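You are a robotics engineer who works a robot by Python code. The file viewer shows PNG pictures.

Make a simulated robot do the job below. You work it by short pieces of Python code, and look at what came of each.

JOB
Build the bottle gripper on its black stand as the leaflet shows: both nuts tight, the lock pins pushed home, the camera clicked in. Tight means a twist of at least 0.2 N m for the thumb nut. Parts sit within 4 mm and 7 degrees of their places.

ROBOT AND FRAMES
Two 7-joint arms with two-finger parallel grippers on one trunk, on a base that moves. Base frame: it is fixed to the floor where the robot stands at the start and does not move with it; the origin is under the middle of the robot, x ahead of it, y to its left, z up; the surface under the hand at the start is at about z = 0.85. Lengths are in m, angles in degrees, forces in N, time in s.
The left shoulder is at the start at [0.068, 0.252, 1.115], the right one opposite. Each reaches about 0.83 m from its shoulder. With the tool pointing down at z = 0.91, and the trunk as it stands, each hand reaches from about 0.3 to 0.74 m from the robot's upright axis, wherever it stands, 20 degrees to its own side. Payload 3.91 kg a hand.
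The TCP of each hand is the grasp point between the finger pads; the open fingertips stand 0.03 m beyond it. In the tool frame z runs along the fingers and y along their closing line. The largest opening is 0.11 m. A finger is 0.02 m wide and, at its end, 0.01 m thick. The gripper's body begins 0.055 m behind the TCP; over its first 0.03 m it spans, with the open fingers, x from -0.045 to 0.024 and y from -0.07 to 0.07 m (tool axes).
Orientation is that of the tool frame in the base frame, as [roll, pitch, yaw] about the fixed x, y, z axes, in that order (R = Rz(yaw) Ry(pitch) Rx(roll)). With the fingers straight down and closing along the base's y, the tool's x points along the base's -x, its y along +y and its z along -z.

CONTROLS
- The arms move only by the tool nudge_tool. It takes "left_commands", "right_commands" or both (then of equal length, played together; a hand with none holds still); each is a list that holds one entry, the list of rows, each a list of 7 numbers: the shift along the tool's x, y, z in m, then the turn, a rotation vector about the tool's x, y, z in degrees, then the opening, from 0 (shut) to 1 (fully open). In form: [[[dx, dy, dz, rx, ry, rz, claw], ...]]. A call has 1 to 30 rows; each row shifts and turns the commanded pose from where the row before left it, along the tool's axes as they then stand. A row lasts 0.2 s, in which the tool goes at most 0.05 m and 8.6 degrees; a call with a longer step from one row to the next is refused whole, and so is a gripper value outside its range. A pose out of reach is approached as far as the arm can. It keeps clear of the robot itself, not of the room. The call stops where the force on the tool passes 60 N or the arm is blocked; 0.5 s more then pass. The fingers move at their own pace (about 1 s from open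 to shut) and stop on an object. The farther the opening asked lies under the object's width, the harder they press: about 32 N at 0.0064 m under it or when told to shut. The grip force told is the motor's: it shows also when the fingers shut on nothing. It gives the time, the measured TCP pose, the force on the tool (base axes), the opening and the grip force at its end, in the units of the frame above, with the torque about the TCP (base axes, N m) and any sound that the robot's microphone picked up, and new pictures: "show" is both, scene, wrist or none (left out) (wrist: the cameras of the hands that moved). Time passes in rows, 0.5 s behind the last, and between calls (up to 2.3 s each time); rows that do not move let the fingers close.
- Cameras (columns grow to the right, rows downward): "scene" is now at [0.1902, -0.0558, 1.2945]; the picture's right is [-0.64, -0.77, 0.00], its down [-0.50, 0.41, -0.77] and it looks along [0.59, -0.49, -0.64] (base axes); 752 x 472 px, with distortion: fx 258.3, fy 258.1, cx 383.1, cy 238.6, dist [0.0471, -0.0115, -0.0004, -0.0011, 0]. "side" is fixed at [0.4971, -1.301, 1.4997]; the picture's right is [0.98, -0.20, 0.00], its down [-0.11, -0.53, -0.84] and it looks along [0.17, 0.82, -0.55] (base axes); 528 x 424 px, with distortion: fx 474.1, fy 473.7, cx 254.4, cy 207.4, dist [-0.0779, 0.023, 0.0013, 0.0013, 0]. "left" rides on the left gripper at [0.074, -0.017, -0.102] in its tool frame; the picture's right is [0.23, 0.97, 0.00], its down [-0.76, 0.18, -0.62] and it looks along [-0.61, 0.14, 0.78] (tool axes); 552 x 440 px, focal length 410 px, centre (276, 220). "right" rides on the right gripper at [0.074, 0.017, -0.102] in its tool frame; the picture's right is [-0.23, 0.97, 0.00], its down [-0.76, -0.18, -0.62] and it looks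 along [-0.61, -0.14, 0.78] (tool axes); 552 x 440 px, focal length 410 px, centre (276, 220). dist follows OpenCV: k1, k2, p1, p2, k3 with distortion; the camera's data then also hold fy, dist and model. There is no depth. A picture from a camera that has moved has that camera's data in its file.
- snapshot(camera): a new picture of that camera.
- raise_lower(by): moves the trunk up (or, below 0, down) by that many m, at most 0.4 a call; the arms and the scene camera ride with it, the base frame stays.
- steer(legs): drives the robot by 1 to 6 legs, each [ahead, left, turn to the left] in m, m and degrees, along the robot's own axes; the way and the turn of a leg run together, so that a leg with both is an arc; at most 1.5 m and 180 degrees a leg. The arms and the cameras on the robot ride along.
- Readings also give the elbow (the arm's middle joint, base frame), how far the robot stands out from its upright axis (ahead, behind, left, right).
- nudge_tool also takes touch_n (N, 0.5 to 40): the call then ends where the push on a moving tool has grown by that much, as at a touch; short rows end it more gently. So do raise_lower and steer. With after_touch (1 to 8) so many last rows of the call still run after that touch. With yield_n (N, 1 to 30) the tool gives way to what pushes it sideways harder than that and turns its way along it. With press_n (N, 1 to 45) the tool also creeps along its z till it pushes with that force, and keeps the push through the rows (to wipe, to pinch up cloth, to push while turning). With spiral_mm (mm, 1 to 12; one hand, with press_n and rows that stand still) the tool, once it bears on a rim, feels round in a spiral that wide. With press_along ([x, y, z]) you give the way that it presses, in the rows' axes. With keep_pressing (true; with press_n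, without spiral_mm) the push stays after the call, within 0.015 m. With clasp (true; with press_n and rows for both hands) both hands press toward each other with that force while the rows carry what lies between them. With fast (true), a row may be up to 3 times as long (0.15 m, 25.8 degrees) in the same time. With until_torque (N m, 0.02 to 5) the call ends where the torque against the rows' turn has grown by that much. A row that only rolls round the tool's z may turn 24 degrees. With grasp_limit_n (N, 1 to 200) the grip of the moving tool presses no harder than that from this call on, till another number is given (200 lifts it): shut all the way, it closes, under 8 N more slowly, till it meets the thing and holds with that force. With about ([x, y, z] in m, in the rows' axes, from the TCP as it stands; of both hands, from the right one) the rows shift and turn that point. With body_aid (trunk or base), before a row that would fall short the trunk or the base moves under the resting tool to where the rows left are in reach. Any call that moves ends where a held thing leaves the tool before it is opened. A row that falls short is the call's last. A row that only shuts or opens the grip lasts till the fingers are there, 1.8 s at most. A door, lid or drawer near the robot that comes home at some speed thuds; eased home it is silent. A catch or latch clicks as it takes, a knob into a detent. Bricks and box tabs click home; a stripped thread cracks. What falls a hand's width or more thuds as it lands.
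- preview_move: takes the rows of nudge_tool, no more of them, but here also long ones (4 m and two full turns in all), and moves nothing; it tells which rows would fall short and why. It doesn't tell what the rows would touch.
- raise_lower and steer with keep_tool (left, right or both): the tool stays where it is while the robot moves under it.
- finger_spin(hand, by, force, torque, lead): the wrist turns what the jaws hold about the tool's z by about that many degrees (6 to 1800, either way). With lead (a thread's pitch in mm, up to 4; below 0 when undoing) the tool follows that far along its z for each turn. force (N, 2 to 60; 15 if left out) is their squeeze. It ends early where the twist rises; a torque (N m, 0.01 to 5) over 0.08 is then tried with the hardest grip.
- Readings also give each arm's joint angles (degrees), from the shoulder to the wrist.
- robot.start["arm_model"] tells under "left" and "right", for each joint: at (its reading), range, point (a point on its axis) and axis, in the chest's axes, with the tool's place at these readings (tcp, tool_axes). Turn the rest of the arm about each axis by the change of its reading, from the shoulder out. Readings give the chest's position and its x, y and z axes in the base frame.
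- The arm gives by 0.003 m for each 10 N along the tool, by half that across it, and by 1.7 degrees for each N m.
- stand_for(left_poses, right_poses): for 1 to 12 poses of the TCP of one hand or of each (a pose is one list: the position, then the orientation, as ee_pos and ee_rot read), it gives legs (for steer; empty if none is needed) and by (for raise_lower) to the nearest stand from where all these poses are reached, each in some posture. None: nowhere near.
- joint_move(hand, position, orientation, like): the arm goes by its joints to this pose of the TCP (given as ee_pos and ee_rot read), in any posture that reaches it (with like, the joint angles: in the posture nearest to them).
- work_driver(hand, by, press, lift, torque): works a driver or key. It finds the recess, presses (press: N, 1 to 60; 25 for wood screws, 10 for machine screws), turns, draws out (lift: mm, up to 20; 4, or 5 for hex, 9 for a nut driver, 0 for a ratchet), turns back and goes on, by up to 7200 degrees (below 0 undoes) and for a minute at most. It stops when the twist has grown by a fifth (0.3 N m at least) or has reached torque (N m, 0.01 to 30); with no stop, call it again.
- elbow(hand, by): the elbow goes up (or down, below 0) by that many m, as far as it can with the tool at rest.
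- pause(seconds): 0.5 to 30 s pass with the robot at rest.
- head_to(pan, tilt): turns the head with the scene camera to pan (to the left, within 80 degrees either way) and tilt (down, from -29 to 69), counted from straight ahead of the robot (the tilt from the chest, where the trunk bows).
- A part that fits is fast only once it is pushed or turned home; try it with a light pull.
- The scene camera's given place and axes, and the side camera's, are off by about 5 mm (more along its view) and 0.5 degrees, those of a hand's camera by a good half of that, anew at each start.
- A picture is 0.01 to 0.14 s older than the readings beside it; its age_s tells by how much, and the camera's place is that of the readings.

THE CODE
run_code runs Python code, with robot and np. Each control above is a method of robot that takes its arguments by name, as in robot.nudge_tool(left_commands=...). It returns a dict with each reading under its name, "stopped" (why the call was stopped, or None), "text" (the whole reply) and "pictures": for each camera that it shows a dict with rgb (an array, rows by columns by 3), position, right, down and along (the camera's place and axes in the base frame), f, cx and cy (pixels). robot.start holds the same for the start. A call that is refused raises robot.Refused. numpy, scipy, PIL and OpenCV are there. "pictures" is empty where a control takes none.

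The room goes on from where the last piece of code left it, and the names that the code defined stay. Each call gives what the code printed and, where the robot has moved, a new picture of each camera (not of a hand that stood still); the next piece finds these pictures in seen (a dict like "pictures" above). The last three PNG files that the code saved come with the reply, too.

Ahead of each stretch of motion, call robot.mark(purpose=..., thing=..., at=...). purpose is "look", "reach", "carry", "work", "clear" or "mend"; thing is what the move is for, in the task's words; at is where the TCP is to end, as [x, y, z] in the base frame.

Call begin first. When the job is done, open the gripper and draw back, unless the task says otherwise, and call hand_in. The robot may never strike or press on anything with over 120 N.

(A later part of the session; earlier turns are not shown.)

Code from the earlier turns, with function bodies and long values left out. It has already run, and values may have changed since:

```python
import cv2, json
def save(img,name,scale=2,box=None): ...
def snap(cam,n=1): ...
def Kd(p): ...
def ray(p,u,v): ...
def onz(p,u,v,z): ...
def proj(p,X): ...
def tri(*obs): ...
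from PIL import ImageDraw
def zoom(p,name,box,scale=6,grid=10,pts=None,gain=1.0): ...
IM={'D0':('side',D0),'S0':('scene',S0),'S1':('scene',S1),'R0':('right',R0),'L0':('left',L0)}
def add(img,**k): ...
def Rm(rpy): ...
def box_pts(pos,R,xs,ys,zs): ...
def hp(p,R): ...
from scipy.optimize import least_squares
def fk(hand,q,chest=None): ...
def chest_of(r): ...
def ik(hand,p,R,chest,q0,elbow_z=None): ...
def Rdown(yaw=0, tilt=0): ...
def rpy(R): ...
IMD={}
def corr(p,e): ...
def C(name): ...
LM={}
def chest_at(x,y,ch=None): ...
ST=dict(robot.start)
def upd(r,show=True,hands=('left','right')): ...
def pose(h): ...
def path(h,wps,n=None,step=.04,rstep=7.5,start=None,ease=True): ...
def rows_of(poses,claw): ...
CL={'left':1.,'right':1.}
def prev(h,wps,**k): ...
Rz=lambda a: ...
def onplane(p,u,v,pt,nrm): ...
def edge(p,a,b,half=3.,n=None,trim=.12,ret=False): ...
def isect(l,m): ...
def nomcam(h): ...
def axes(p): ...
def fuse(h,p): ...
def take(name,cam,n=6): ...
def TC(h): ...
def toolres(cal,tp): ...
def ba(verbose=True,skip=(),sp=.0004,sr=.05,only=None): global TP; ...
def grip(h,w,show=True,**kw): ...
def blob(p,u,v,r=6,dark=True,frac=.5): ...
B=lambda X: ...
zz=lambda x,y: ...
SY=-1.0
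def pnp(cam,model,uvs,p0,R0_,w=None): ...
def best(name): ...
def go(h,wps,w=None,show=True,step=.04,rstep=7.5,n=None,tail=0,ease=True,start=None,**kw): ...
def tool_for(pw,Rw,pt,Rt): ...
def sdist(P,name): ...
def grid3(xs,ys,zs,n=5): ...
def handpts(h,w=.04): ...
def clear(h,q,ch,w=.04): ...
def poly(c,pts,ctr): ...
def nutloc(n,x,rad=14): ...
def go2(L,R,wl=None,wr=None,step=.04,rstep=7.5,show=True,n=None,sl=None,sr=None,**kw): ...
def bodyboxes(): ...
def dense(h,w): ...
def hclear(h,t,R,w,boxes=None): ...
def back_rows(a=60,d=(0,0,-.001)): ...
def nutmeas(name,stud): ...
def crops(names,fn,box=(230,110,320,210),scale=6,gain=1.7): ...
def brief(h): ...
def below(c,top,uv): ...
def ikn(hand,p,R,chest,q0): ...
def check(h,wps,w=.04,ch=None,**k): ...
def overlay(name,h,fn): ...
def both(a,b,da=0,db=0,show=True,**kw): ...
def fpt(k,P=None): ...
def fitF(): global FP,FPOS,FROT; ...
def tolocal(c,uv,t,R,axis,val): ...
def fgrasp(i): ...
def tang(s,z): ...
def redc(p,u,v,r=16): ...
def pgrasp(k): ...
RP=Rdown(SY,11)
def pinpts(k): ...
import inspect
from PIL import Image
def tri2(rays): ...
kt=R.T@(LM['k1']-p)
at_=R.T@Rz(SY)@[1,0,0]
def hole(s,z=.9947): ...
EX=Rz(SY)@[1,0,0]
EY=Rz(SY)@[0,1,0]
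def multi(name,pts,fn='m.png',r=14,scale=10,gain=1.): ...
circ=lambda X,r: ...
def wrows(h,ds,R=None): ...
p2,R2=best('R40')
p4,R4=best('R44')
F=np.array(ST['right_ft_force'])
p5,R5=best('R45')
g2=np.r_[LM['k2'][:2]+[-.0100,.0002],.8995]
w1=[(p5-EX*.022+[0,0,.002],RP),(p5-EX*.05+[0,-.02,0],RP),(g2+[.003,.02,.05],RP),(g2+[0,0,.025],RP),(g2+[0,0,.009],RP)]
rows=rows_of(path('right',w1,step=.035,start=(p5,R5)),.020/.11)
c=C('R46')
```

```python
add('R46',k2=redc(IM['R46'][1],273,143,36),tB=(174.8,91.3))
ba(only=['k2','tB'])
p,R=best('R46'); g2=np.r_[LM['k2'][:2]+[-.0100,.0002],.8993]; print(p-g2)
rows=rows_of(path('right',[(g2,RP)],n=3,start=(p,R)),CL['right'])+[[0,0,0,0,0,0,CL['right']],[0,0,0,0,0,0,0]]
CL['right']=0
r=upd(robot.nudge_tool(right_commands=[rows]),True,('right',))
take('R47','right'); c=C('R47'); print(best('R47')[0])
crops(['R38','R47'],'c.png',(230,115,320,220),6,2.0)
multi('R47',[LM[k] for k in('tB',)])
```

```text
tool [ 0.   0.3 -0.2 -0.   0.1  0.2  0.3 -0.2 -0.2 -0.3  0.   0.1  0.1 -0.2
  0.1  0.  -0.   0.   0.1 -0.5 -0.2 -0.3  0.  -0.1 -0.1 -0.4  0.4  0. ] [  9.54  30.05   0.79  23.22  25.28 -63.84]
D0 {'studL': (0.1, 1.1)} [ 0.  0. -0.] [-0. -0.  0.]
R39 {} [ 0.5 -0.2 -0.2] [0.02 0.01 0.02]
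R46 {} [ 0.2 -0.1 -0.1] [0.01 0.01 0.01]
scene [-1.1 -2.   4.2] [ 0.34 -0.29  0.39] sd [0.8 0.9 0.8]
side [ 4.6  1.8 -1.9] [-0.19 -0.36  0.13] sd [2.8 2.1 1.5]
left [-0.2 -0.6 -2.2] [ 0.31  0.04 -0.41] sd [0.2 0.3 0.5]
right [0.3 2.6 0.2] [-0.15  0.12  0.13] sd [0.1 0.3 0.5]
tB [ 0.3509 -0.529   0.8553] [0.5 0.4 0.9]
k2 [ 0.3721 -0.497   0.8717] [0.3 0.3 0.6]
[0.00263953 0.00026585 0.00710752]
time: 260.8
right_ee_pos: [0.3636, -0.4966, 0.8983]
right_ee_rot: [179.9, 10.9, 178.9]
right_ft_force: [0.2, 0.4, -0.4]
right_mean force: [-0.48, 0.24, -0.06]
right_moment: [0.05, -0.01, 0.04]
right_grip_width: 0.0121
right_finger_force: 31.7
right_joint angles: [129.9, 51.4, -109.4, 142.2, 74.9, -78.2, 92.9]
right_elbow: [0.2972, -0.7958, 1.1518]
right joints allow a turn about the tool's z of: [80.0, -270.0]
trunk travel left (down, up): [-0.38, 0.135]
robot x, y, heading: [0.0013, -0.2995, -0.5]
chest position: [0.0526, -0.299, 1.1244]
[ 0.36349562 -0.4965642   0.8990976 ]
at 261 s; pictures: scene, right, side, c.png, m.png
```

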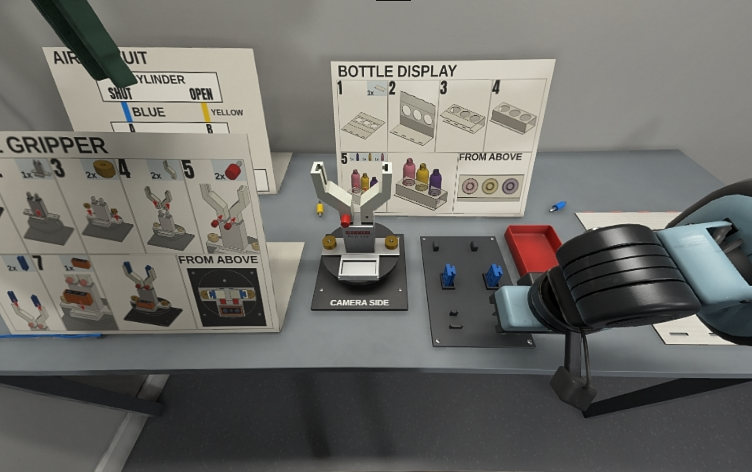

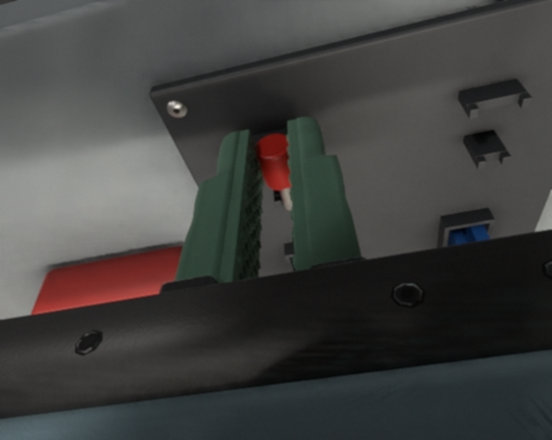

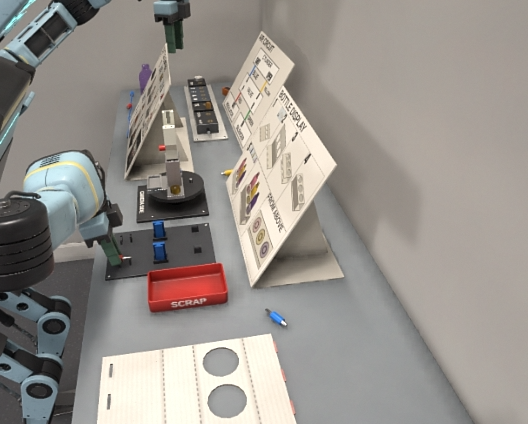

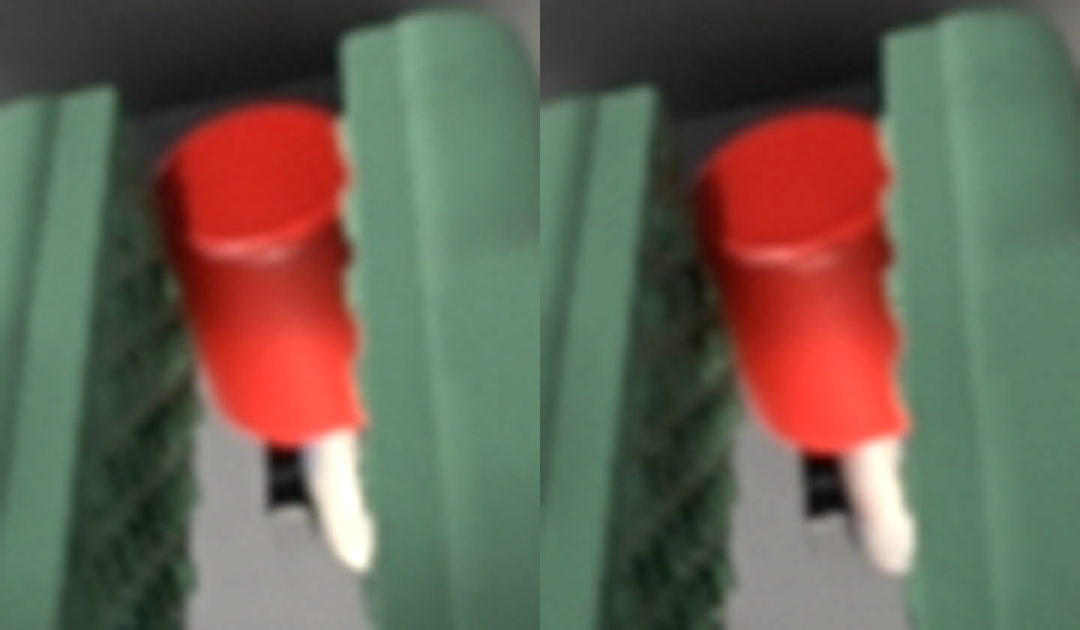

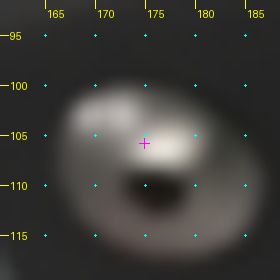

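```python
add('R47',tB=(176.3,108.6)); ba(False)
p,R=best('R47'); kt2=R.T@(LM['k2']-p); kt2[1]=kt[1]; at2=R.T@EX; print(p,kt,kt2,at2)
print(proj(TC('right'),[kt,kt2]))
pre=hole(-1,.9943)-EX*(.026+.008)-RP@kt2
robot.mark(purpose='carry',thing='lock pin',at=pre.round(4).tolist())
r=go('right',[(p+[0,0,.012],RP),(p+[0.002,0.006,.04],RP),(pre+[-.022,-.03,-.003],RP),(pre,RP)],start='R47',step=.035,tail=1)
take('R48','right')
c=C('R48'); p,R=best('R48'); print(p-pre)
zoom(IM['R48'][1],'c.png',(260,175,310,235),16,grid=5,pts=proj(c,circ(hole(-1),.00275)+[p+R@(kt2+.026*at2)]),gain=2.6)
multi('R48',[LM[k] for k in('sB','tC','studL','studR')])
```

```text
[ 0.36289072 -0.49667811  0.89873164] [-0.00474195 -0.00013754  0.029934  ] [-0.00408846 -0.00013754  0.02811216] [-0.98219045  0.00144843  0.18788245]
[[276.78788547 160.06927949]
 [276.40908594 161.10133174]]
time: 263.2
right_ee_pos: [0.4494, -0.2727, 1.0216]
right_ee_rot: [-180.0, 11.2, 178.9]
right_ft_force: [0.5, -0.1, 0.2]
right_moment: [-0.01, 0.01, 0.0]
right_grip_width: 0.0121
right_finger_force: 31.9
right_joint angles: [138.4, 9.1, -94.6, 101.2, 97.6, -85.4, 92.0]
right_elbow: [0.3849, -0.5751, 1.2241]
right joints allow a turn about the tool's z of: [80.0, -260.0]
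trunk travel left (down, up): [-0.38, 0.135]
robot x, y, heading: [0.0013, -0.2995, -0.5]
chest position: [0.0527, -0.2988, 1.1242]
[-0.00174468  0.00212843  0.00076253]
at 263 s; pictures: scene, right, side, c.png, m.png
```

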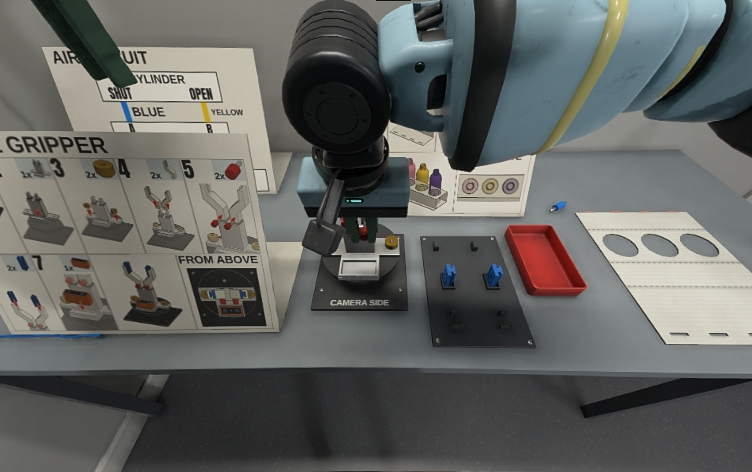

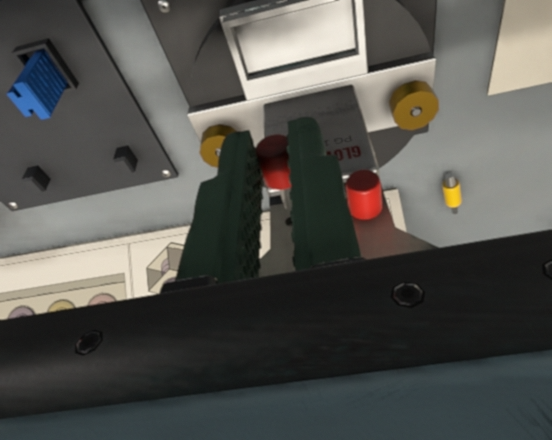

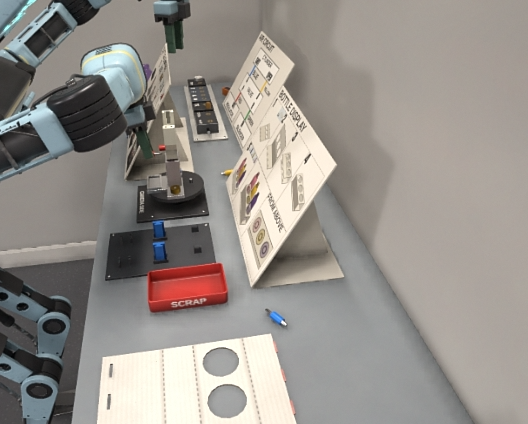

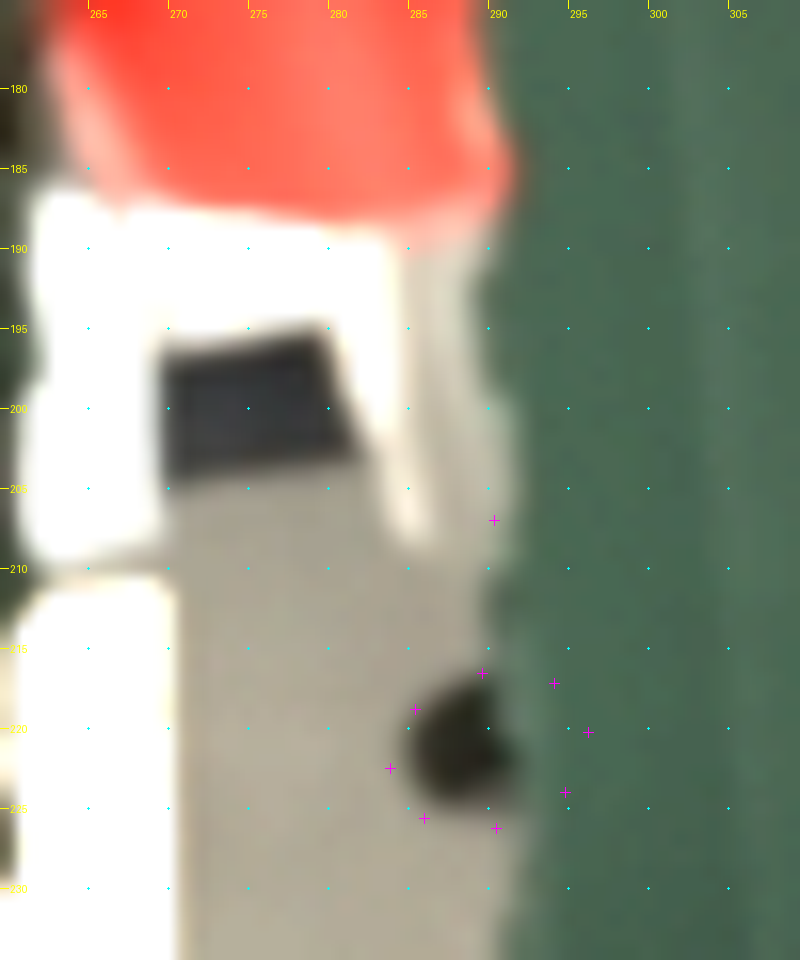

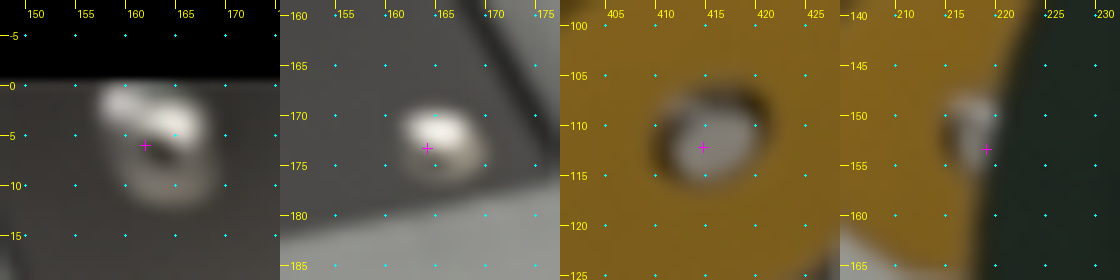

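```python
add('R48',studL=(416,111.9),tC=(165.8,172.8),sB=(163.6,6.0)); ba(False)
p,R=best('R48'); c=C('R48')
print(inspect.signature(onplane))
tip=p+R@(kt2+.026*at2)
o,d=ray(c,284.9,221.6); t=((hole(-1)-o)@EX)/(d@EX); hobs=o+t*d+EY*.00275
print(Rz(SY).T@(hole(-1)-tip),Rz(SY).T@(hobs-tip),R@at2)
# same measure for pin 1
p_,R_=best('R39'); o,d=ray(C('R39'),287.7,217.7); t=((hole(1)-o)@EX)/(d@EX); print(Rz(SY).T@(o+t*d+EY*.00275-(p_+R_@(kt+.026*at_))))
```

```text
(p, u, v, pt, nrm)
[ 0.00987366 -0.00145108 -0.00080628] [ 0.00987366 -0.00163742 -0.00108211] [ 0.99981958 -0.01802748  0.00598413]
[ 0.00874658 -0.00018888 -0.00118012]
at 263 s; pictures: none, as the robot has not moved
```

```python
robot.mark(purpose='work',thing='lock pin',at=(p+EX*.0289-EY*.0014+[0,0,-.001]).round(4).tolist())
ds=[EX*.003-EY*.0014+[0,0,-.0010]]+[EX*.002]*13+[EX*.0012]*7
r=upd(robot.nudge_tool(right_commands=[wrows('right',ds,R)],touch_n=10),True,('right',))
take('R49','right'); p2,R2=best('R49'); print(Rz(SY).T@(p2+R2@(kt2+.026*at2)-hole(-1)))
crops(['R48','R49'],'c.png',(240,105,400,245),3.5,2.0)
multi('R49',[LM[k] for k in('sC','tC','studL','studR')])
```

```text
time: 267.3
right_ee_pos: [0.4768, -0.2747, 1.0226]
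right_ee_rot: [-179.8, 10.8, 179.1]
right_ft_force: [-3.1, -1.2, 2.0]
right_moment: [-0.03, 0.06, -0.03]
right_grip_width: 0.0121
right_finger_force: 32.3
right_joint angles: [137.5, 9.0, -95.6, 95.9, 97.5, -85.2, 86.7]
right_elbow: [0.3866, -0.5775, 1.2201]
right joints allow a turn about the tool's z of: [90.0, -260.0]
trunk travel left (down, up): [-0.38, 0.135]
robot x, y, heading: [0.0015, -0.2995, -0.5]
chest position: [0.0521, -0.299, 1.1245]
stopped in row 18 (right hand): the force on the tool changed by as much as was asked; the commanded pose now lies on the row's line, as far along as the tool got
[ 0.01732659 -0.00012743  0.00024939]
at 267 s; pictures: scene, right, side, c.png, m.png
```

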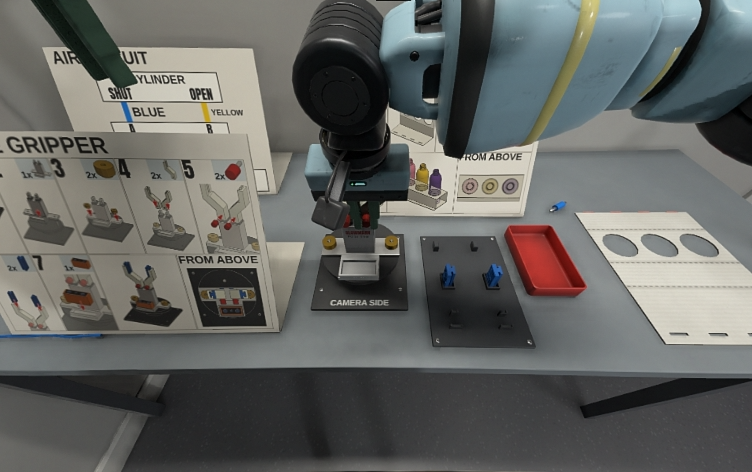

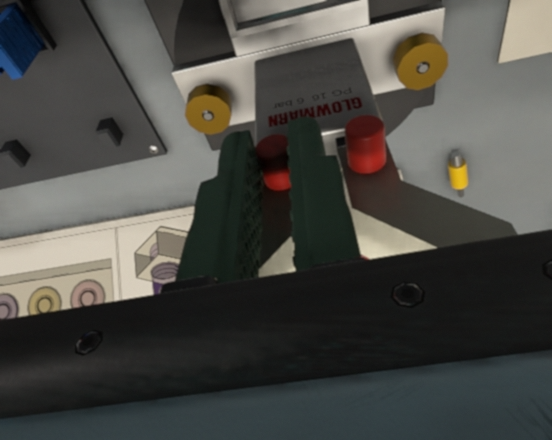

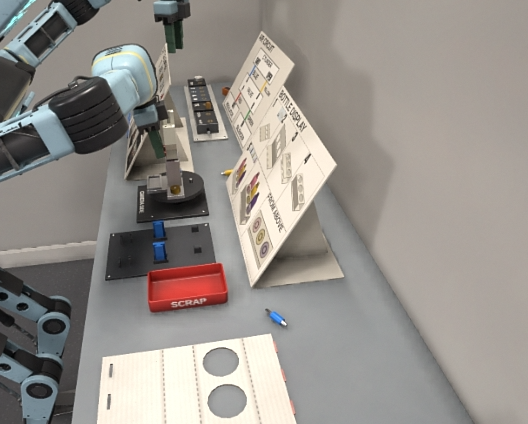

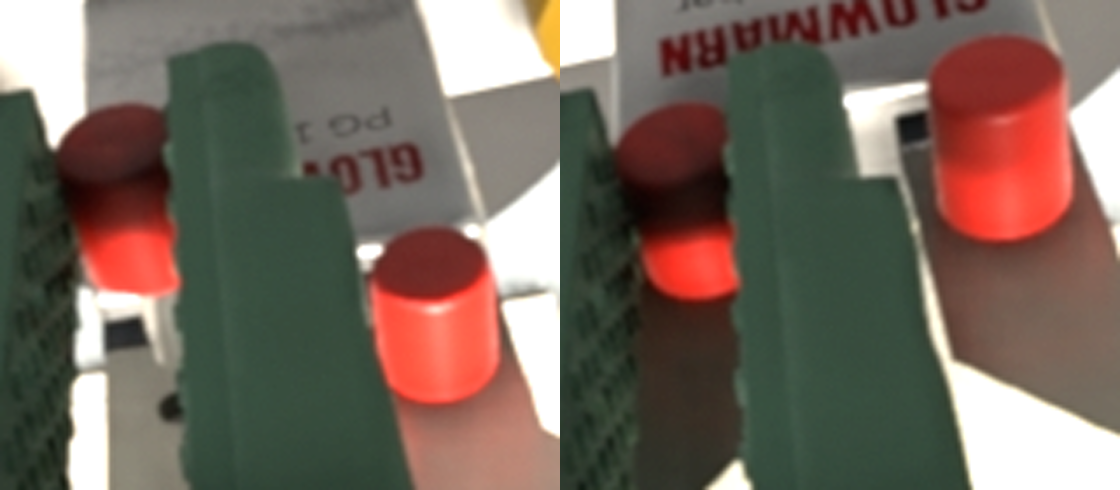

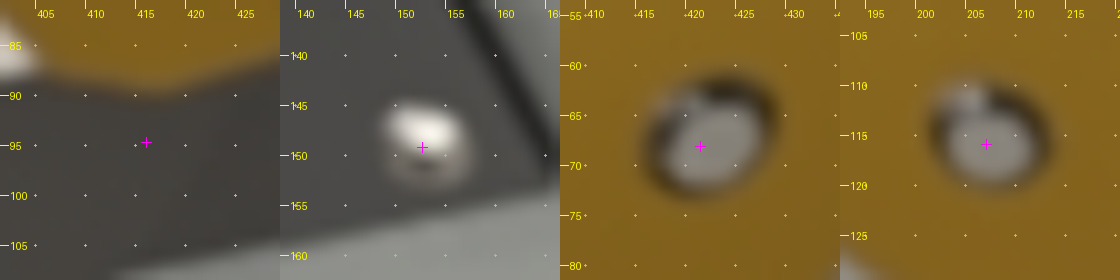

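```python
add('R49',studL=(423,67.8),tC=(153.3,149.4),studR=(207.6,116.1)); ba(False)
p2,R2=best('R49'); c=C('R49'); print(Rz(SY).T@(p2+R2@(kt2+.026*at2)-hole(-1)))
zoom(IM['R49'][1],'c.png',(245,105,400,200),7,pts=proj(c,pinpts(hole(1,.9943)-EX*.008)+pinpts(hole(-1,.9943)-EX*.008)),gain=2)
k1o=tri((C('R48'),*redc(IM['R48'][1],364,195,30)),(C('R49'),*redc(IM['R49'][1],366,145,33)),(C('R45'),*redc(IM['R45'][1],276,155,34)),(C('D4'),*redc(IM['D4'][1],162,147,6)),(C('S10'),*redc(IM['S10'][1],345,221,7)))
print(k1o,hole(1)-EX*.008)
```

```text
[ 1.74206848e-02 -5.18488090e-04 -6.01163453e-06]
(array([ 0.4864, -0.2433,  0.9964]), [array([-0.9, -0.5]), array([-1.1, -0.2]), array([-0.2, -1.4]), array([ 0.1, -0.1]), array([-0.3, -0.3])]) [ 0.48695089 -0.24289774  0.9947    ]
at 267 s; pictures: c.png
```

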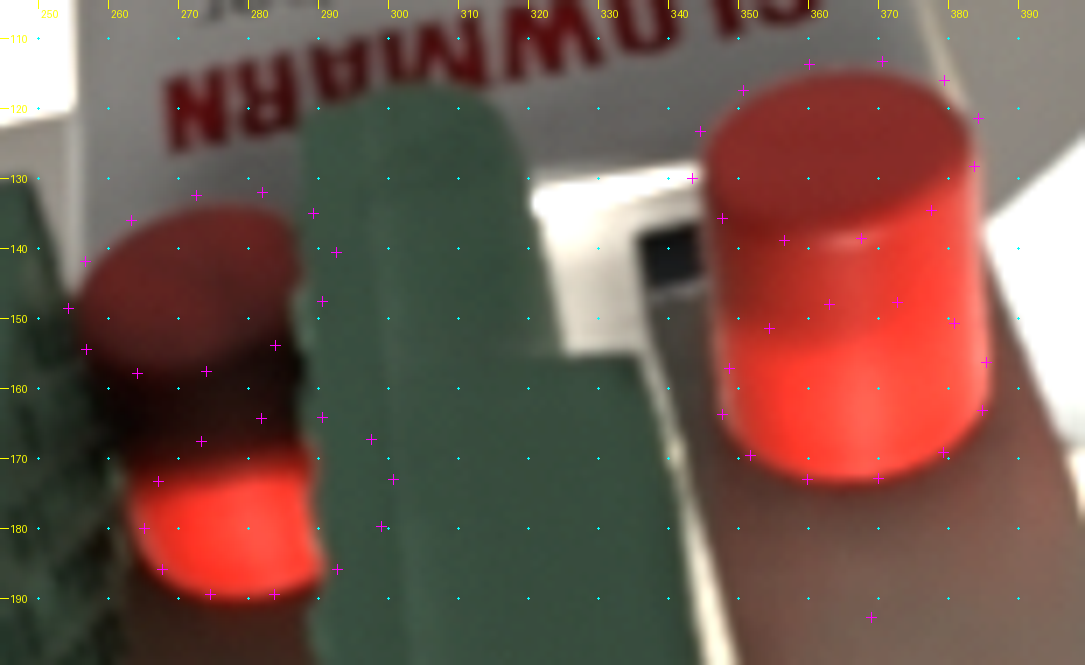

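```python
def sheet(names,X,fn,half=.035,size=420,gain=1.6,pts=None,cols=3):
    ims=[]
    for n in names:
        c=C(n);u,v=proj(c,X)[0];dist=(np.array(X)-c['position'])@np.array(c['along']);r=int(half*c['f']/dist)+1
        u0,v0=int(round(u)),int(round(v))
        zoom(IM[n][1],'_t.png',(u0-r,v0-r,u0+r,v0+r),size/(2*r),grid=10 if r<50 else 20,pts=None if pts is None else proj(c,pts),gain=gain)
        im=Image.open('_t.png').resize((size,size));ImageDraw.Draw(im).text((size-40,size-14),n,fill=(0,255,0));ims.append(np.array(im))
    import os;os.remove('_t.png')
    while len(ims)%cols: ims.append(ims[0]*0)
    Image.fromarray(np.vstack([np.hstack(ims[i:i+cols]) for i in range(0,len(ims),cols)])).save(fn)
def vis(X):
    out=[]
    for n in IM:
        c=C(n);d=(np.array(X)-c['position'])@np.array(c['along'])
        if d>0 and IM[n][0] in('left','right'):
            u,v=proj(c,X)[0]
            if 0<u<552 and 0<v<300: out.append((n,int(u),int(v),round(float(d),2),n in IMD))
    return out
print(vis([.455,-.415,.88]));print(vis([.455,-.495,.88]))
```

```text
[('R0', 309, 166, 0.41, True), ('R5', 43, 10, 0.22, True), ('R14', 520, 173, 0.32, False), ('L9', 99, 143, 0.25, True), ('L10', 76, 177, 0.22, True), ('L11', 68, 189, 0.21, False), ('Ln0', 62, 194, 0.2, False), ('Ln1', 63, 192, 0.2, False), ('Ln2', 65, 193, 0.2, False), ('Ln3', 63, 192, 0.2, False), ('Ln4', 64, 190, 0.2, False), ('Ln5', 63, 193, 0.2, False), ('Lt0', 104, 235, 0.22, False), ('Lt1', 128, 251, 0.23, False), ('R21', 119, 108, 0.22, True), ('R22', 59, 199, 0.16, True), ('R23', 62, 199, 0.16, False), ('R24', 256, 198, 0.37, True), ('R25', 251, 211, 0.36, False), ('R26', 253, 229, 0.33, False), ('R27', 252, 230, 0.33, False), ('R34', 317, 271, 0.21, True), ('R35', 319, 288, 0.21, True), ('R36', 320, 292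, 0.21, False), ('R37', 320, 292, 0.21, False), ('R38', 319, 287, 0.21, True), ('R46', 479, 245, 0.2, True), ('R47', 486, 262, 0.19, True), ('R48', 35, 78, 0.25, True), ('R49', 6, 34, 0.22, True)]
[('R0', 233, 181, 0.43, True), ('R14', 463, 109, 0.29, False), ('L9', 43, 220, 0.28, True), ('L10', 18, 259, 0.25, True), ('L11', 7, 271, 0.24, False), ('Ln0', 2, 277, 0.24, False), ('Ln1', 3, 275, 0.24, False), ('Ln2', 5, 276, 0.24, False), ('Ln3', 3, 276, 0.24, False), ('Ln4', 4, 273, 0.24, False), ('Ln5', 3, 276, 0.24, False), ('R21', 177, 219, 0.27, True), ('R24', 277, 259, 0.42, True), ('R25', 273, 274, 0.4, False), ('R26', 277, 293, 0.38, False), ('R27', 276, 294, 0.38, False), ('R28', 57, 213, 0.16, False), ('R29', 65, 205, 0.16, False), ('R34', 174, 296, 0.23, True), ('R46', 316, 274, 0.21, True), ('R47', 320, 290, 0.21, True)]
at 267 s; pictures: none, as the robot has not moved
```

```python
sheet(['L9','L10','R21','R22','R48','R46'],[.455,-.415,.875],'a.png',half=.032,size=440)
sheet(['L9','R21','R28','R29','R14','R46'],[.455,-.495,.875],'b.png',half=.032,size=440)
```

```text
at 267 s; pictures: a.png, b.png
```

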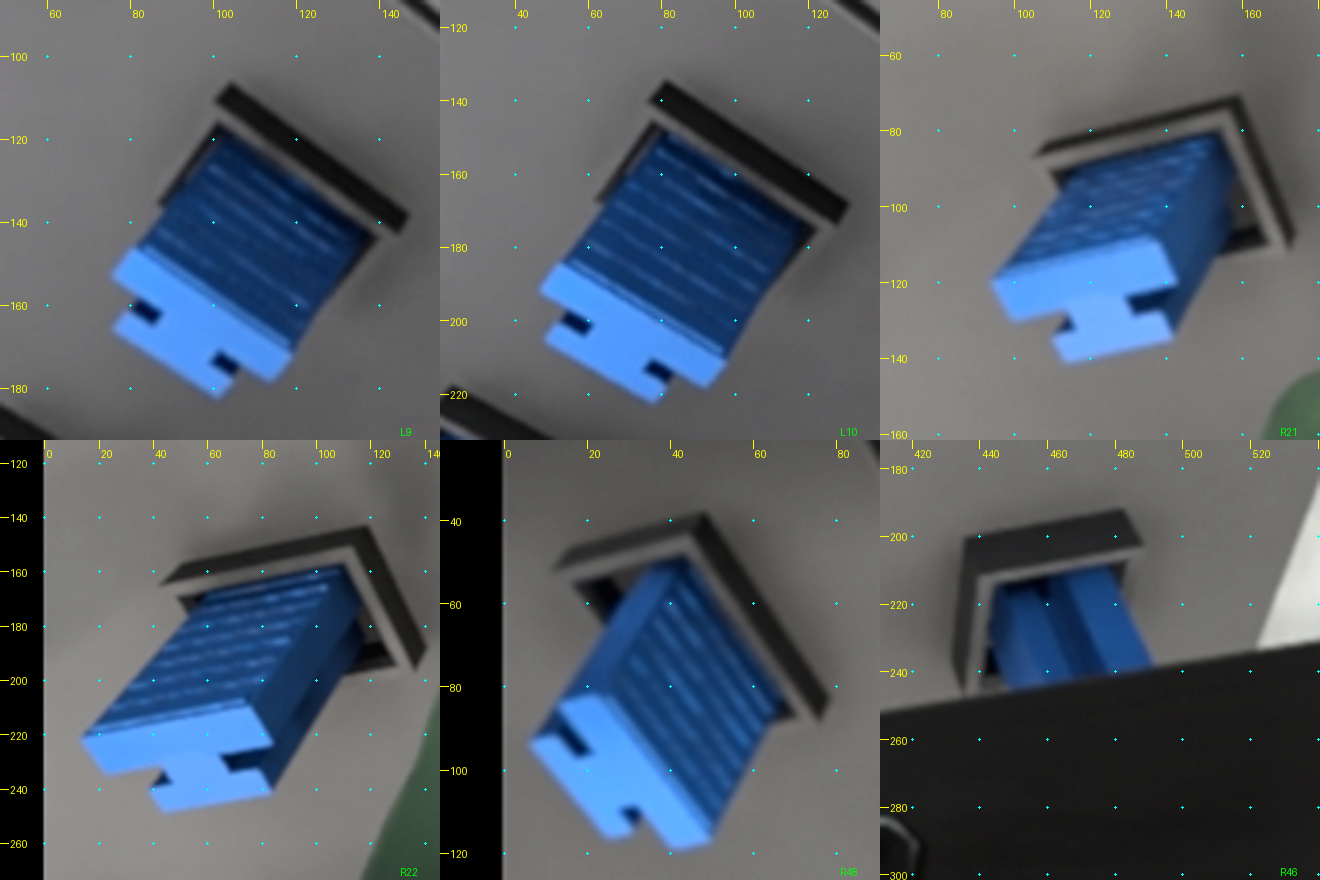

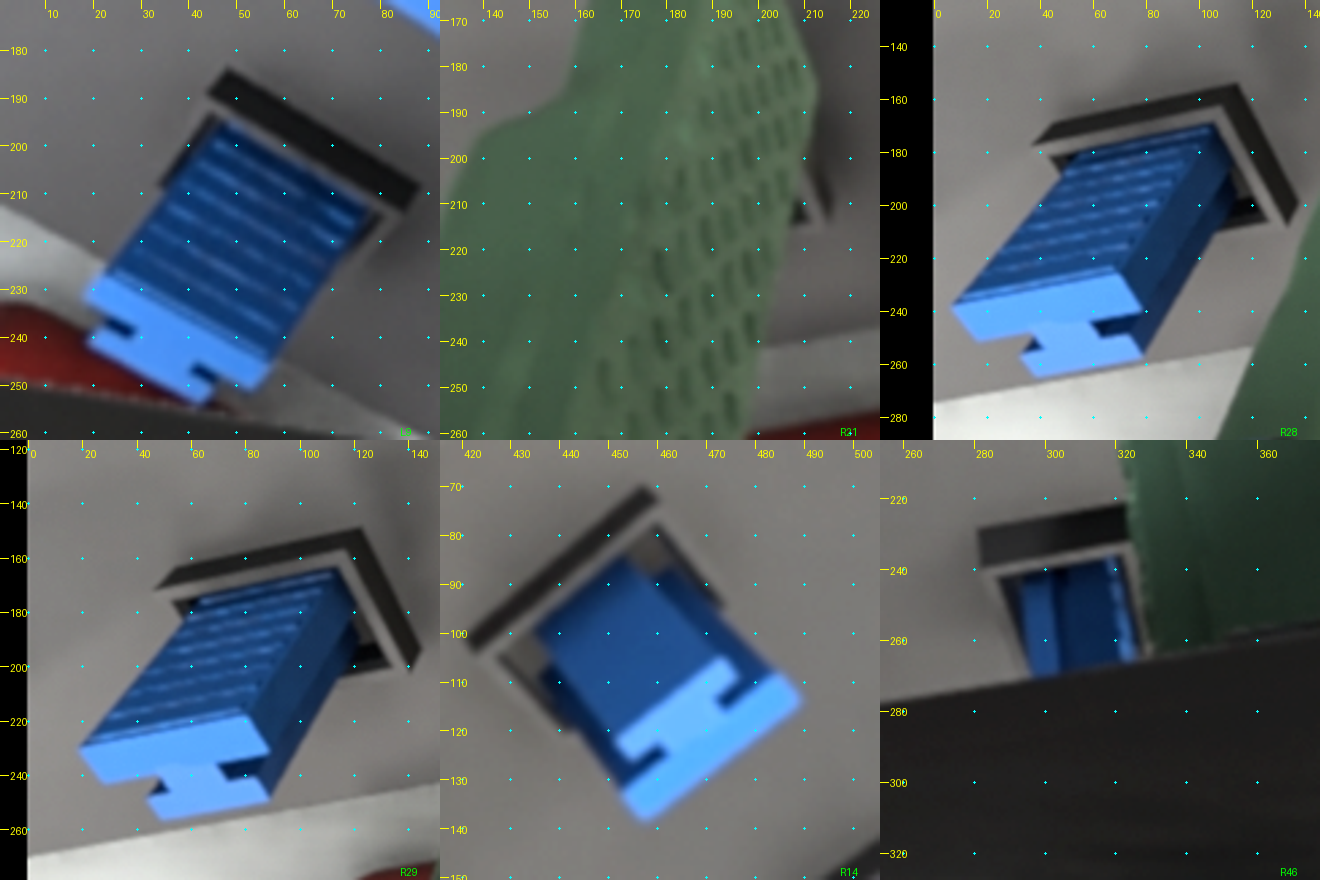

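```python
def padpoly(s):
    Wp,tp,wn,tn,wt,tt=s   # origin: middle of the plate's back face; +y toward the ribbed face
    h=[(Wp/2,tp),(Wp/2,0),(wn/2,0),(wn/2,-tn),(wt/2,-tn),(wt/2,-tn-tt)]
    return np.array([(x,y,0) for x,y in h]+[(-x,y,0) for x,y in h[::-1]])
def render(uv,box,ss=8,bl=.9):
    w,h=box[2]-box[0],box[3]-box[1];m=np.zeros((h*ss,w*ss),np.uint8)
    cv2.fillPoly(m,[np.round(((uv-box[:2]+.5)*ss-.5)*16).astype(np.int32)],255,cv2.LINE_AA,4)
    return cv2.GaussianBlur(cv2.resize(m.astype(float)/255,(w,h),interpolation=cv2.INTER_AREA),(0,0),bl)
def topmask(n,box):
    a=IM[n][1]['rgb'][box[1]:box[3],box[0]:box[2]].astype(float);b=a[...,2]
    hi=np.percentile(b[(b-a[...,0])>40],85);lo=np.percentile(b,40)
    return np.clip((b-lo)/(hi-lo),0,1)*((b-a[...,0])>8)
sets={0:['L9','L10','R21','R22','R23','R48'],1:['L9','R28','R29','R14']}
P0=[np.array([.455,-.414,.897]),np.array([.454,-.494,.897])]
print(tri((C('R22'),73.5,207),(C('R48'),49.5,115.5),(C('L10'),97,210)),tri((C('R22'),13,222),(C('R48'),24,82),(C('L10'),52.5,184)))
print(tri((C('R28'),68,225.5),(C('R14'),457,138.5),(C('L9'),57,245)),tri((C('R28'),6.5,239),(C('R14'),489.5,114),(C('L9'),21,226)))
```

```text
(array([ 0.4711, -0.4109,  0.8973]), [array([0.3, 1.7]), array([0.7, 0.1]), array([ 0. , -0.7])]) (array([ 0.448 , -0.4106,  0.8979]), [array([-0.1, -0.8]), array([-0.8,  0.4]), array([ 0.2, -0.3])])
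(array([ 0.47  , -0.4909,  0.8972]), [array([ 0.4, -0.7]), array([-0.4,  0.4]), array([-0.8, -0.1])]) (array([ 0.4459, -0.4908,  0.8974]), [array([-1.2, -0.6]), array([-1.3,  0.4]), array([-1. , -0.2])])
at 267 s; pictures: none, as the robot has not moved
```

```python
s0=np.array([.024,.005,.008,.0035,.016,.004])
P0=[np.array([.4595,-.4158,.8975]),np.array([.458,-.4958,.8975])]
dat=[]
for k,ns in sets.items():
    for n in ns:
        uv=proj(C(n),P0[k]+padpoly(s0)@Rz(SY).T);box=np.r_[np.maximum(uv.min(0).astype(int)-5,0),uv.max(0).astype(int)+6]
        a=IM[n][1]['rgb'][box[1]:box[3],box[0]:box[2]].astype(float);m0=render(uv,box)
        b=a[...,2];hi=np.median(b[m0>.95]);lo=np.median(b[m0<.02])
        dat.append((k,n,C(n),box,np.clip((b-lo)/(hi-lo),0,1)*((b-a[...,0])>4)))
def fpad(x):
    s=x[:6];e=[]
    for j,(k,n,c,box,m) in enumerate(dat):
        P=x[6+4*k:9+4*k];yw=x[9+4*k]*1e3
        uv=proj(c,P+x[14+3*j:17+3*j]+padpoly(s)@Rz(yw).T)
        e+=[(render(uv,box)-m).ravel()/.5,x[14+3*j:17+3*j]/.0004]
    return np.concatenate(e)
x0=np.r_[s0,P0[0],-1e-3,P0[1],-1e-3,np.zeros(3*len(dat))]
def numjac(f,h=1e-4):
    def J(x):
        return np.array([(f(x+h*e)-f(x-h*e))/(2*h) for e in np.eye(len(x))]).T
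    return J
sol=least_squares(fpad,x0,jac=numjac(fpad),x_scale=1e-3,loss='soft_l1',max_nfev=12)
x=sol.x; PS=x[:6]; PAD=[x[6:9],x[10:13]]; print((PS*1e3).round(2),PAD,x[9]*1e3,x[13]*1e3); print((x[14:].reshape(-1,3)*1e3).round(1))
sheet(sets[0],PAD[0],'a.png',half=.018,size=400,pts=PAD[0]+padpoly(PS)@Rz(SY).T)
```

```text
[24.17  6.63  8.19  3.39 16.11  4.16] [array([ 0.45963638, -0.41702716,  0.89790542]), array([ 0.45781792, -0.49738164,  0.89701672])] -0.8111611591989972 -0.7820635829275507
[[ 0.3  0.1 -0.1]
 [ 0.   0.1  0.3]
 [ 0.4 -0.5  0.2]
 [-0.2 -0.1 -0.4]
 [-0.2  0.2 -0.1]
 [-0.1 -0.1 -0.2]
 [ 0.7  0.2  0.1]
 [-0.3 -0.1 -0.2]
 [ 0.2 -0.8 -0.2]
 [-0.6  0.4  0.3]]
at 267 s; pictures: a.png
```

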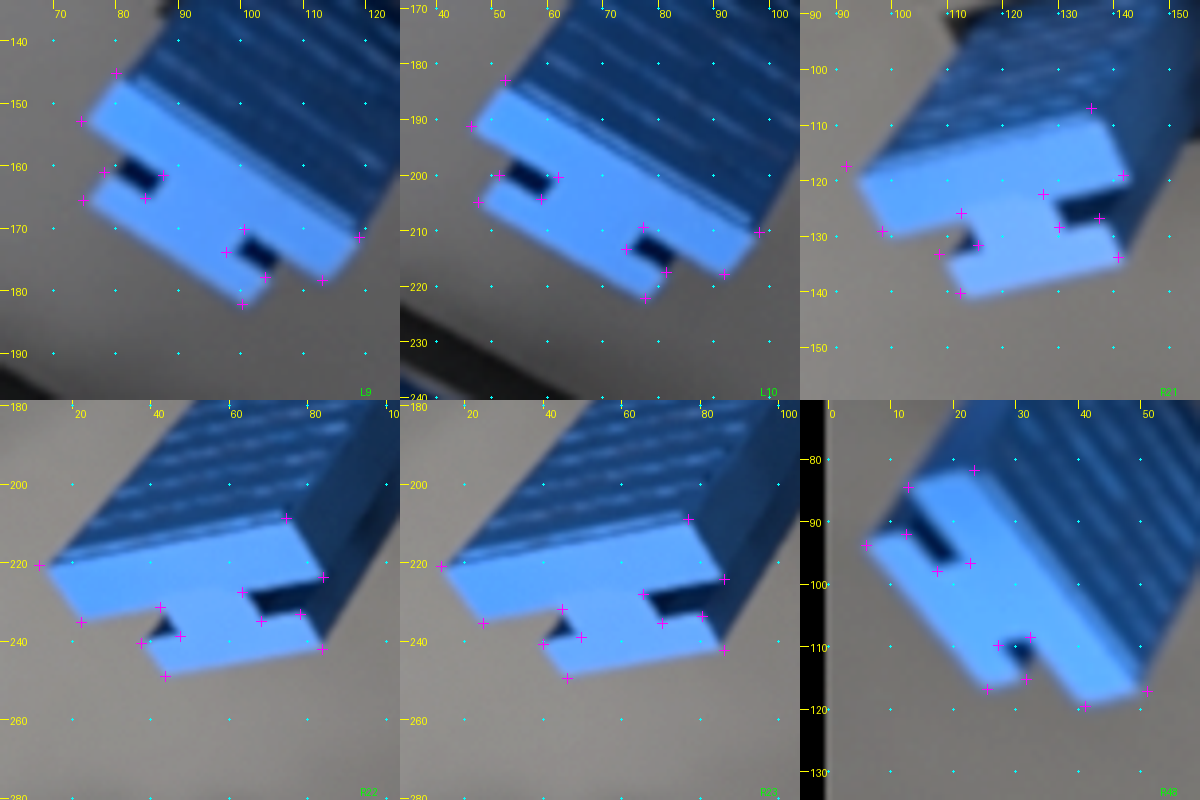

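```python
RD=Rdown(SY)
def padgrasp(k): return np.r_[PAD[k][:2],.8975-.0075+.030]+EY*-.0006
robot.mark(purpose='clear',thing='lock pin',at=(p2-EX*.03).round(4).tolist())
grip('right',.020,False); brief('right')
p5,R5=pose('right'); p5=(p5+p2)/2+EX*.001
g=padgrasp(0)
robot.mark(purpose='reach',thing='blue pad',at=g.round(4).tolist())
w1=[(p5-EX*.022+[0,0,.001],RP),(p5-EX*.042+[0,-.02,0],RP),(np.array([.445,-.40,.985]),Rdown(SY,3)),(g+[0,0,.028],RD),(g+[0,0,.012],RD)]
prev('right',w1)
rows=rows_of(path('right',w1,step=.035,start=(p5,RP)),.020/.11)
CL['right']=.030/.11
for r_ in rows[2:]: r_[6]=CL['right']
r=upd(robot.nudge_tool(right_commands=[rows+[[0,0,0,0,0,0,CL['right']]]]),True,('right',))
take('R50','right'); take('S11','scene'); take('D5','side'); c=C('R50'); print(best('R50')[0]-g)
def padpts(P,R,H=.042): 
    q=padpoly(PS); return np.vstack([P+q@R.T,P+(q-[0,0,H])@R.T])
zoom(IM['R50'][1],'c.png',(205,55,345,195),7,pts=proj(c,padpts(np.r_[PAD[0][:2],.8975],Rz(SY))),gain=2)
zoom(IM['D5'][1],'d.png',(135,100,205,185),10,pts=proj(C('D5'),pinpts(hole(-1)-EX*.008)),gain=1.2)
```

```text
268.0 [0.4785, -0.275, 1.0204] [-179.8, 11.3, 179.1] F [-0.8, -0.6, 0.2] M [0.0, -0.02, 0.01] 0.02 0.0 None []
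8 every row is in reach
time: 270.0
right_ee_pos: [0.4602, -0.4195, 0.9314]
right_ee_rot: [-179.8, 0.4, 179.3]
right_ft_force: [-0.2, 0.0, -0.2]
right_moment: [0.0, 0.02, -0.03]
right_grip_width: 0.0299
right_finger_force: 0.0
right_joint angles: [128.9, 32.3, -101.3, 111.1, 95.6, -81.7, 77.9]
right_elbow: [0.3598, -0.7091, 1.1611]
right joints allow a turn about the tool's z of: [90.0, -250.0]
trunk travel left (down, up): [-0.38, 0.135]
robot x, y, heading: [0.0013, -0.2995, -0.5]
chest position: [0.0527, -0.2991, 1.1242]
[ 0.0005263  -0.00164172  0.01111554]
at 270 s; pictures: scene, right, side, c.png, d.png
```

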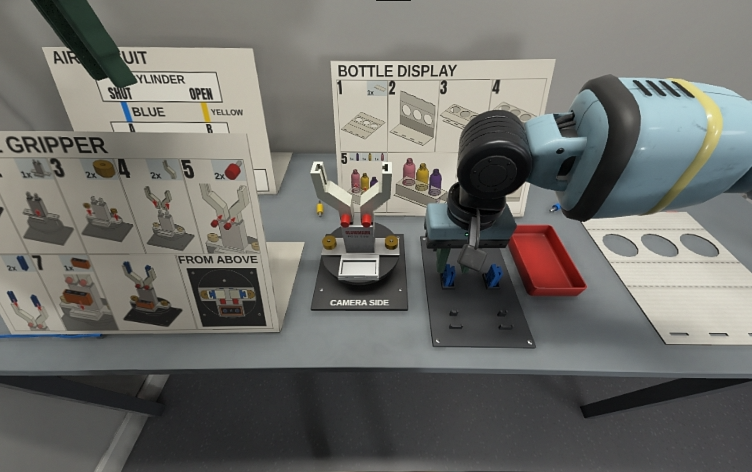

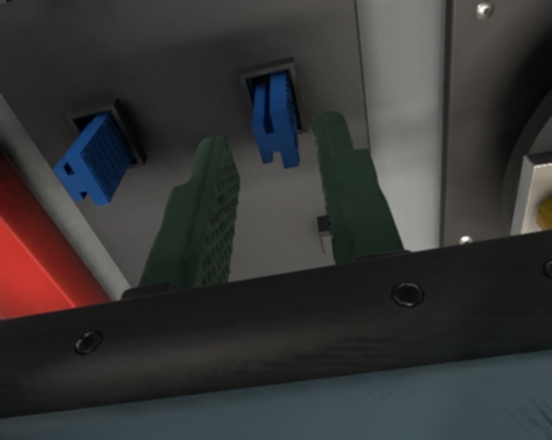

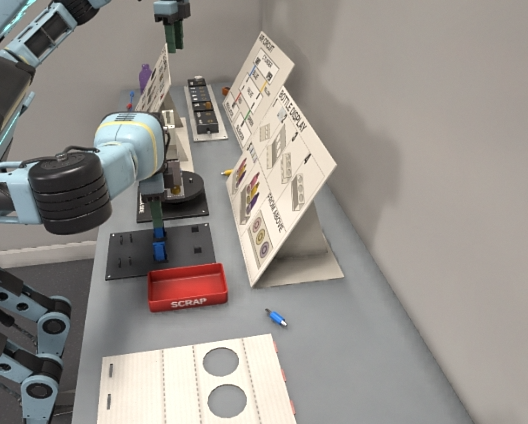

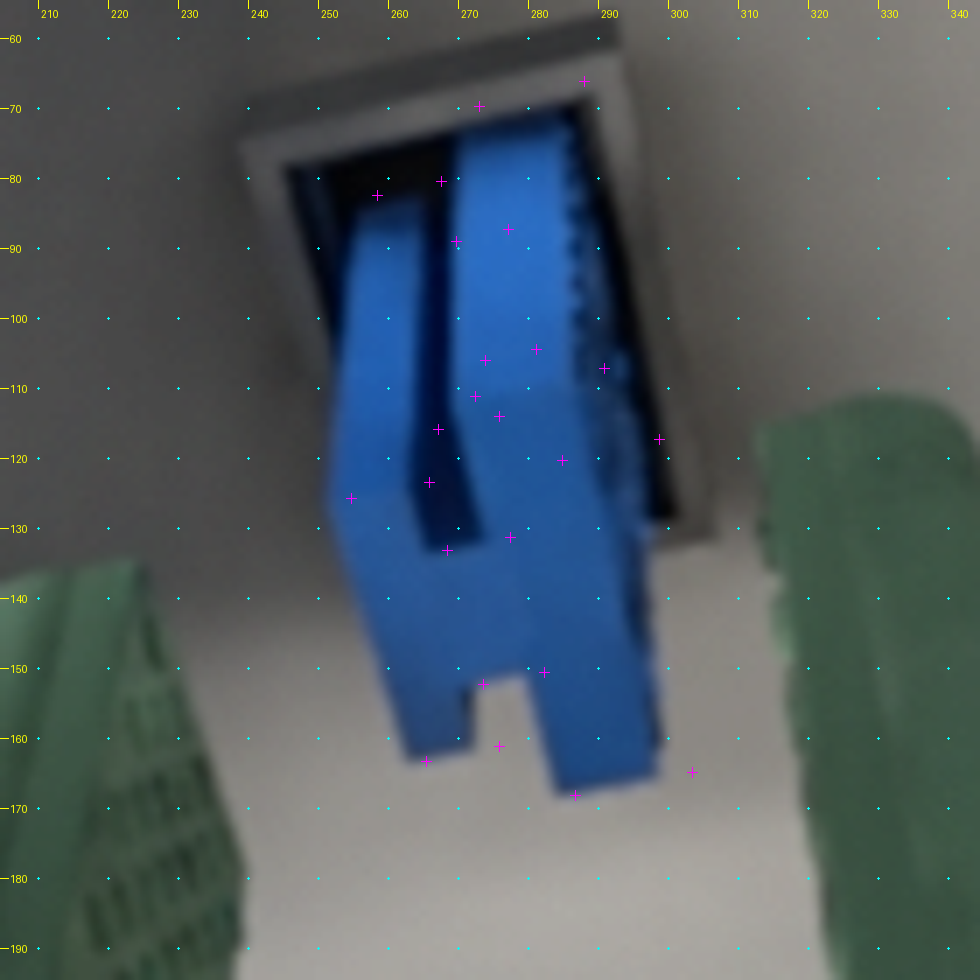

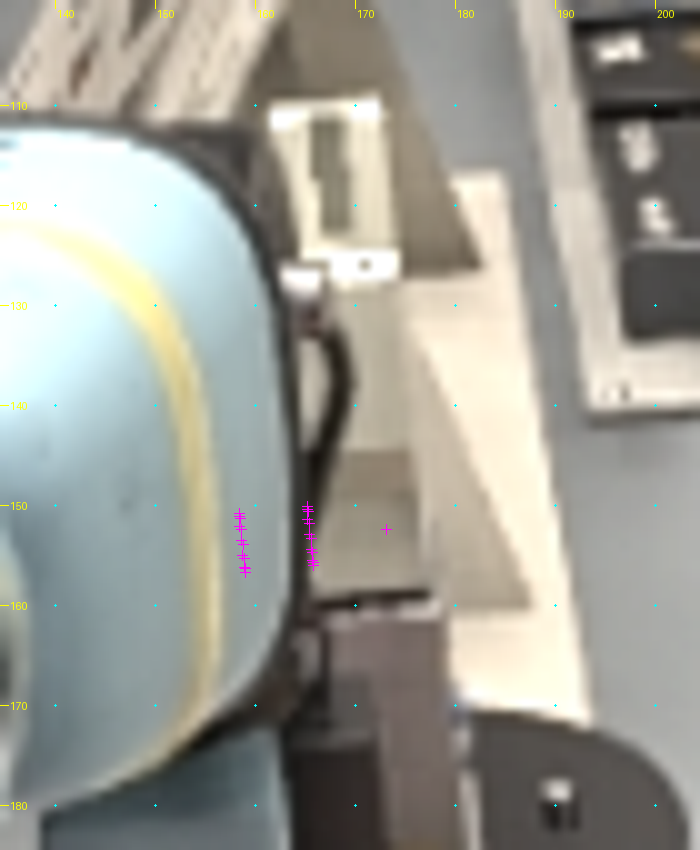

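```python
PS=np.array([.024,.0056,.008,.0034,.016,.004])
def padfit(name,uvs,P0,R0,zfix=None):
    c=C(name);q=padpts(np.zeros(3),np.eye(3));idx=list(uvs);U=np.array([uvs[i] for i in idx])
    def f(x): return np.r_[(proj(c,x+q[idx]@R0.T)-U).ravel(),(x[2]-P0[2])/.0002]
    s=least_squares(f,P0,x_scale=1e-3);print(s.fun.round(1));return s.x
# indices: 0 (+x,face) 1 (+x,back) 2,3 neck 4,5 T ; 6,7 T(-x) 8,9 neck 10 (-x,back) 11 (-x,face)
Pf=padfit('R50',{0:(298.3,165.6),1:(283.7,168.6),5:(262.5,163.6),4:(272.6,161.6),6:(251.2,126.3),8:(265.3,133.5),9:(274,131.8),2:(279.7,151)},np.r_[PAD[0][:2],.8975],Rz(SY)); print(Pf)
g=Pf+[0,0,.0225]-EY*.0006; p,R=best('R50'); print(p-g)
rows=rows_of(path('right',[(g,RD)],n=3,start=(p,R)),CL['right'])+[[0,0,0,0,0,0,CL['right']],[0,0,0,0,0,0,0]]
CL['right']=0
r=upd(robot.nudge_tool(right_commands=[rows]),True,('right',))
take('R51','right'); c=C('R51'); print(best('R51')[0]-g)
zoom(IM['R51'][1],'c.png',(215,65,335,205),7,pts=proj(c,padpts(np.r_[PAD[0][:2],.8975],Rz(SY))),gain=2)
multi('R51',[LM[k] for k in('sB','sD')])
```

```text
[-0.6  0.1 -0.1 -0.2  0.1 -0.1  0.1 -0.1  0.7 -0.  -0.   0.3  0.3  0.1
 -0.6 -0.2  0.1]
[ 0.45952543 -0.4182206   0.89751345]
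[ 0.00063726 -0.00044828  0.01110209]
time: 271.4
right_ee_pos: [0.46, -0.4179, 0.9209]
right_ee_rot: [179.7, -0.1, 178.7]
right_ft_force: [-0.3, -0.1, -0.1]
right_mean force: [0.11, 0.11, 0.02]
right_moment: [0.0, -0.01, -0.04]
right_grip_width: 0.0124
right_finger_force: 32.0
right_joint angles: [127.7, 32.3, -101.6, 111.0, 94.9, -80.7, 78.3]
right_elbow: [0.3622, -0.7091, 1.1535]
right joints allow a turn about the tool's z of: [90.0, -250.0]
trunk travel left (down, up): [-0.38, 0.135]
robot x, y, heading: [0.0013, -0.2995, -0.5]
chest position: [0.0526, -0.299, 1.1242]
[0.00044113 0.00153154 0.00070397]
at 271 s; pictures: scene, right, side, c.png, m.png
```

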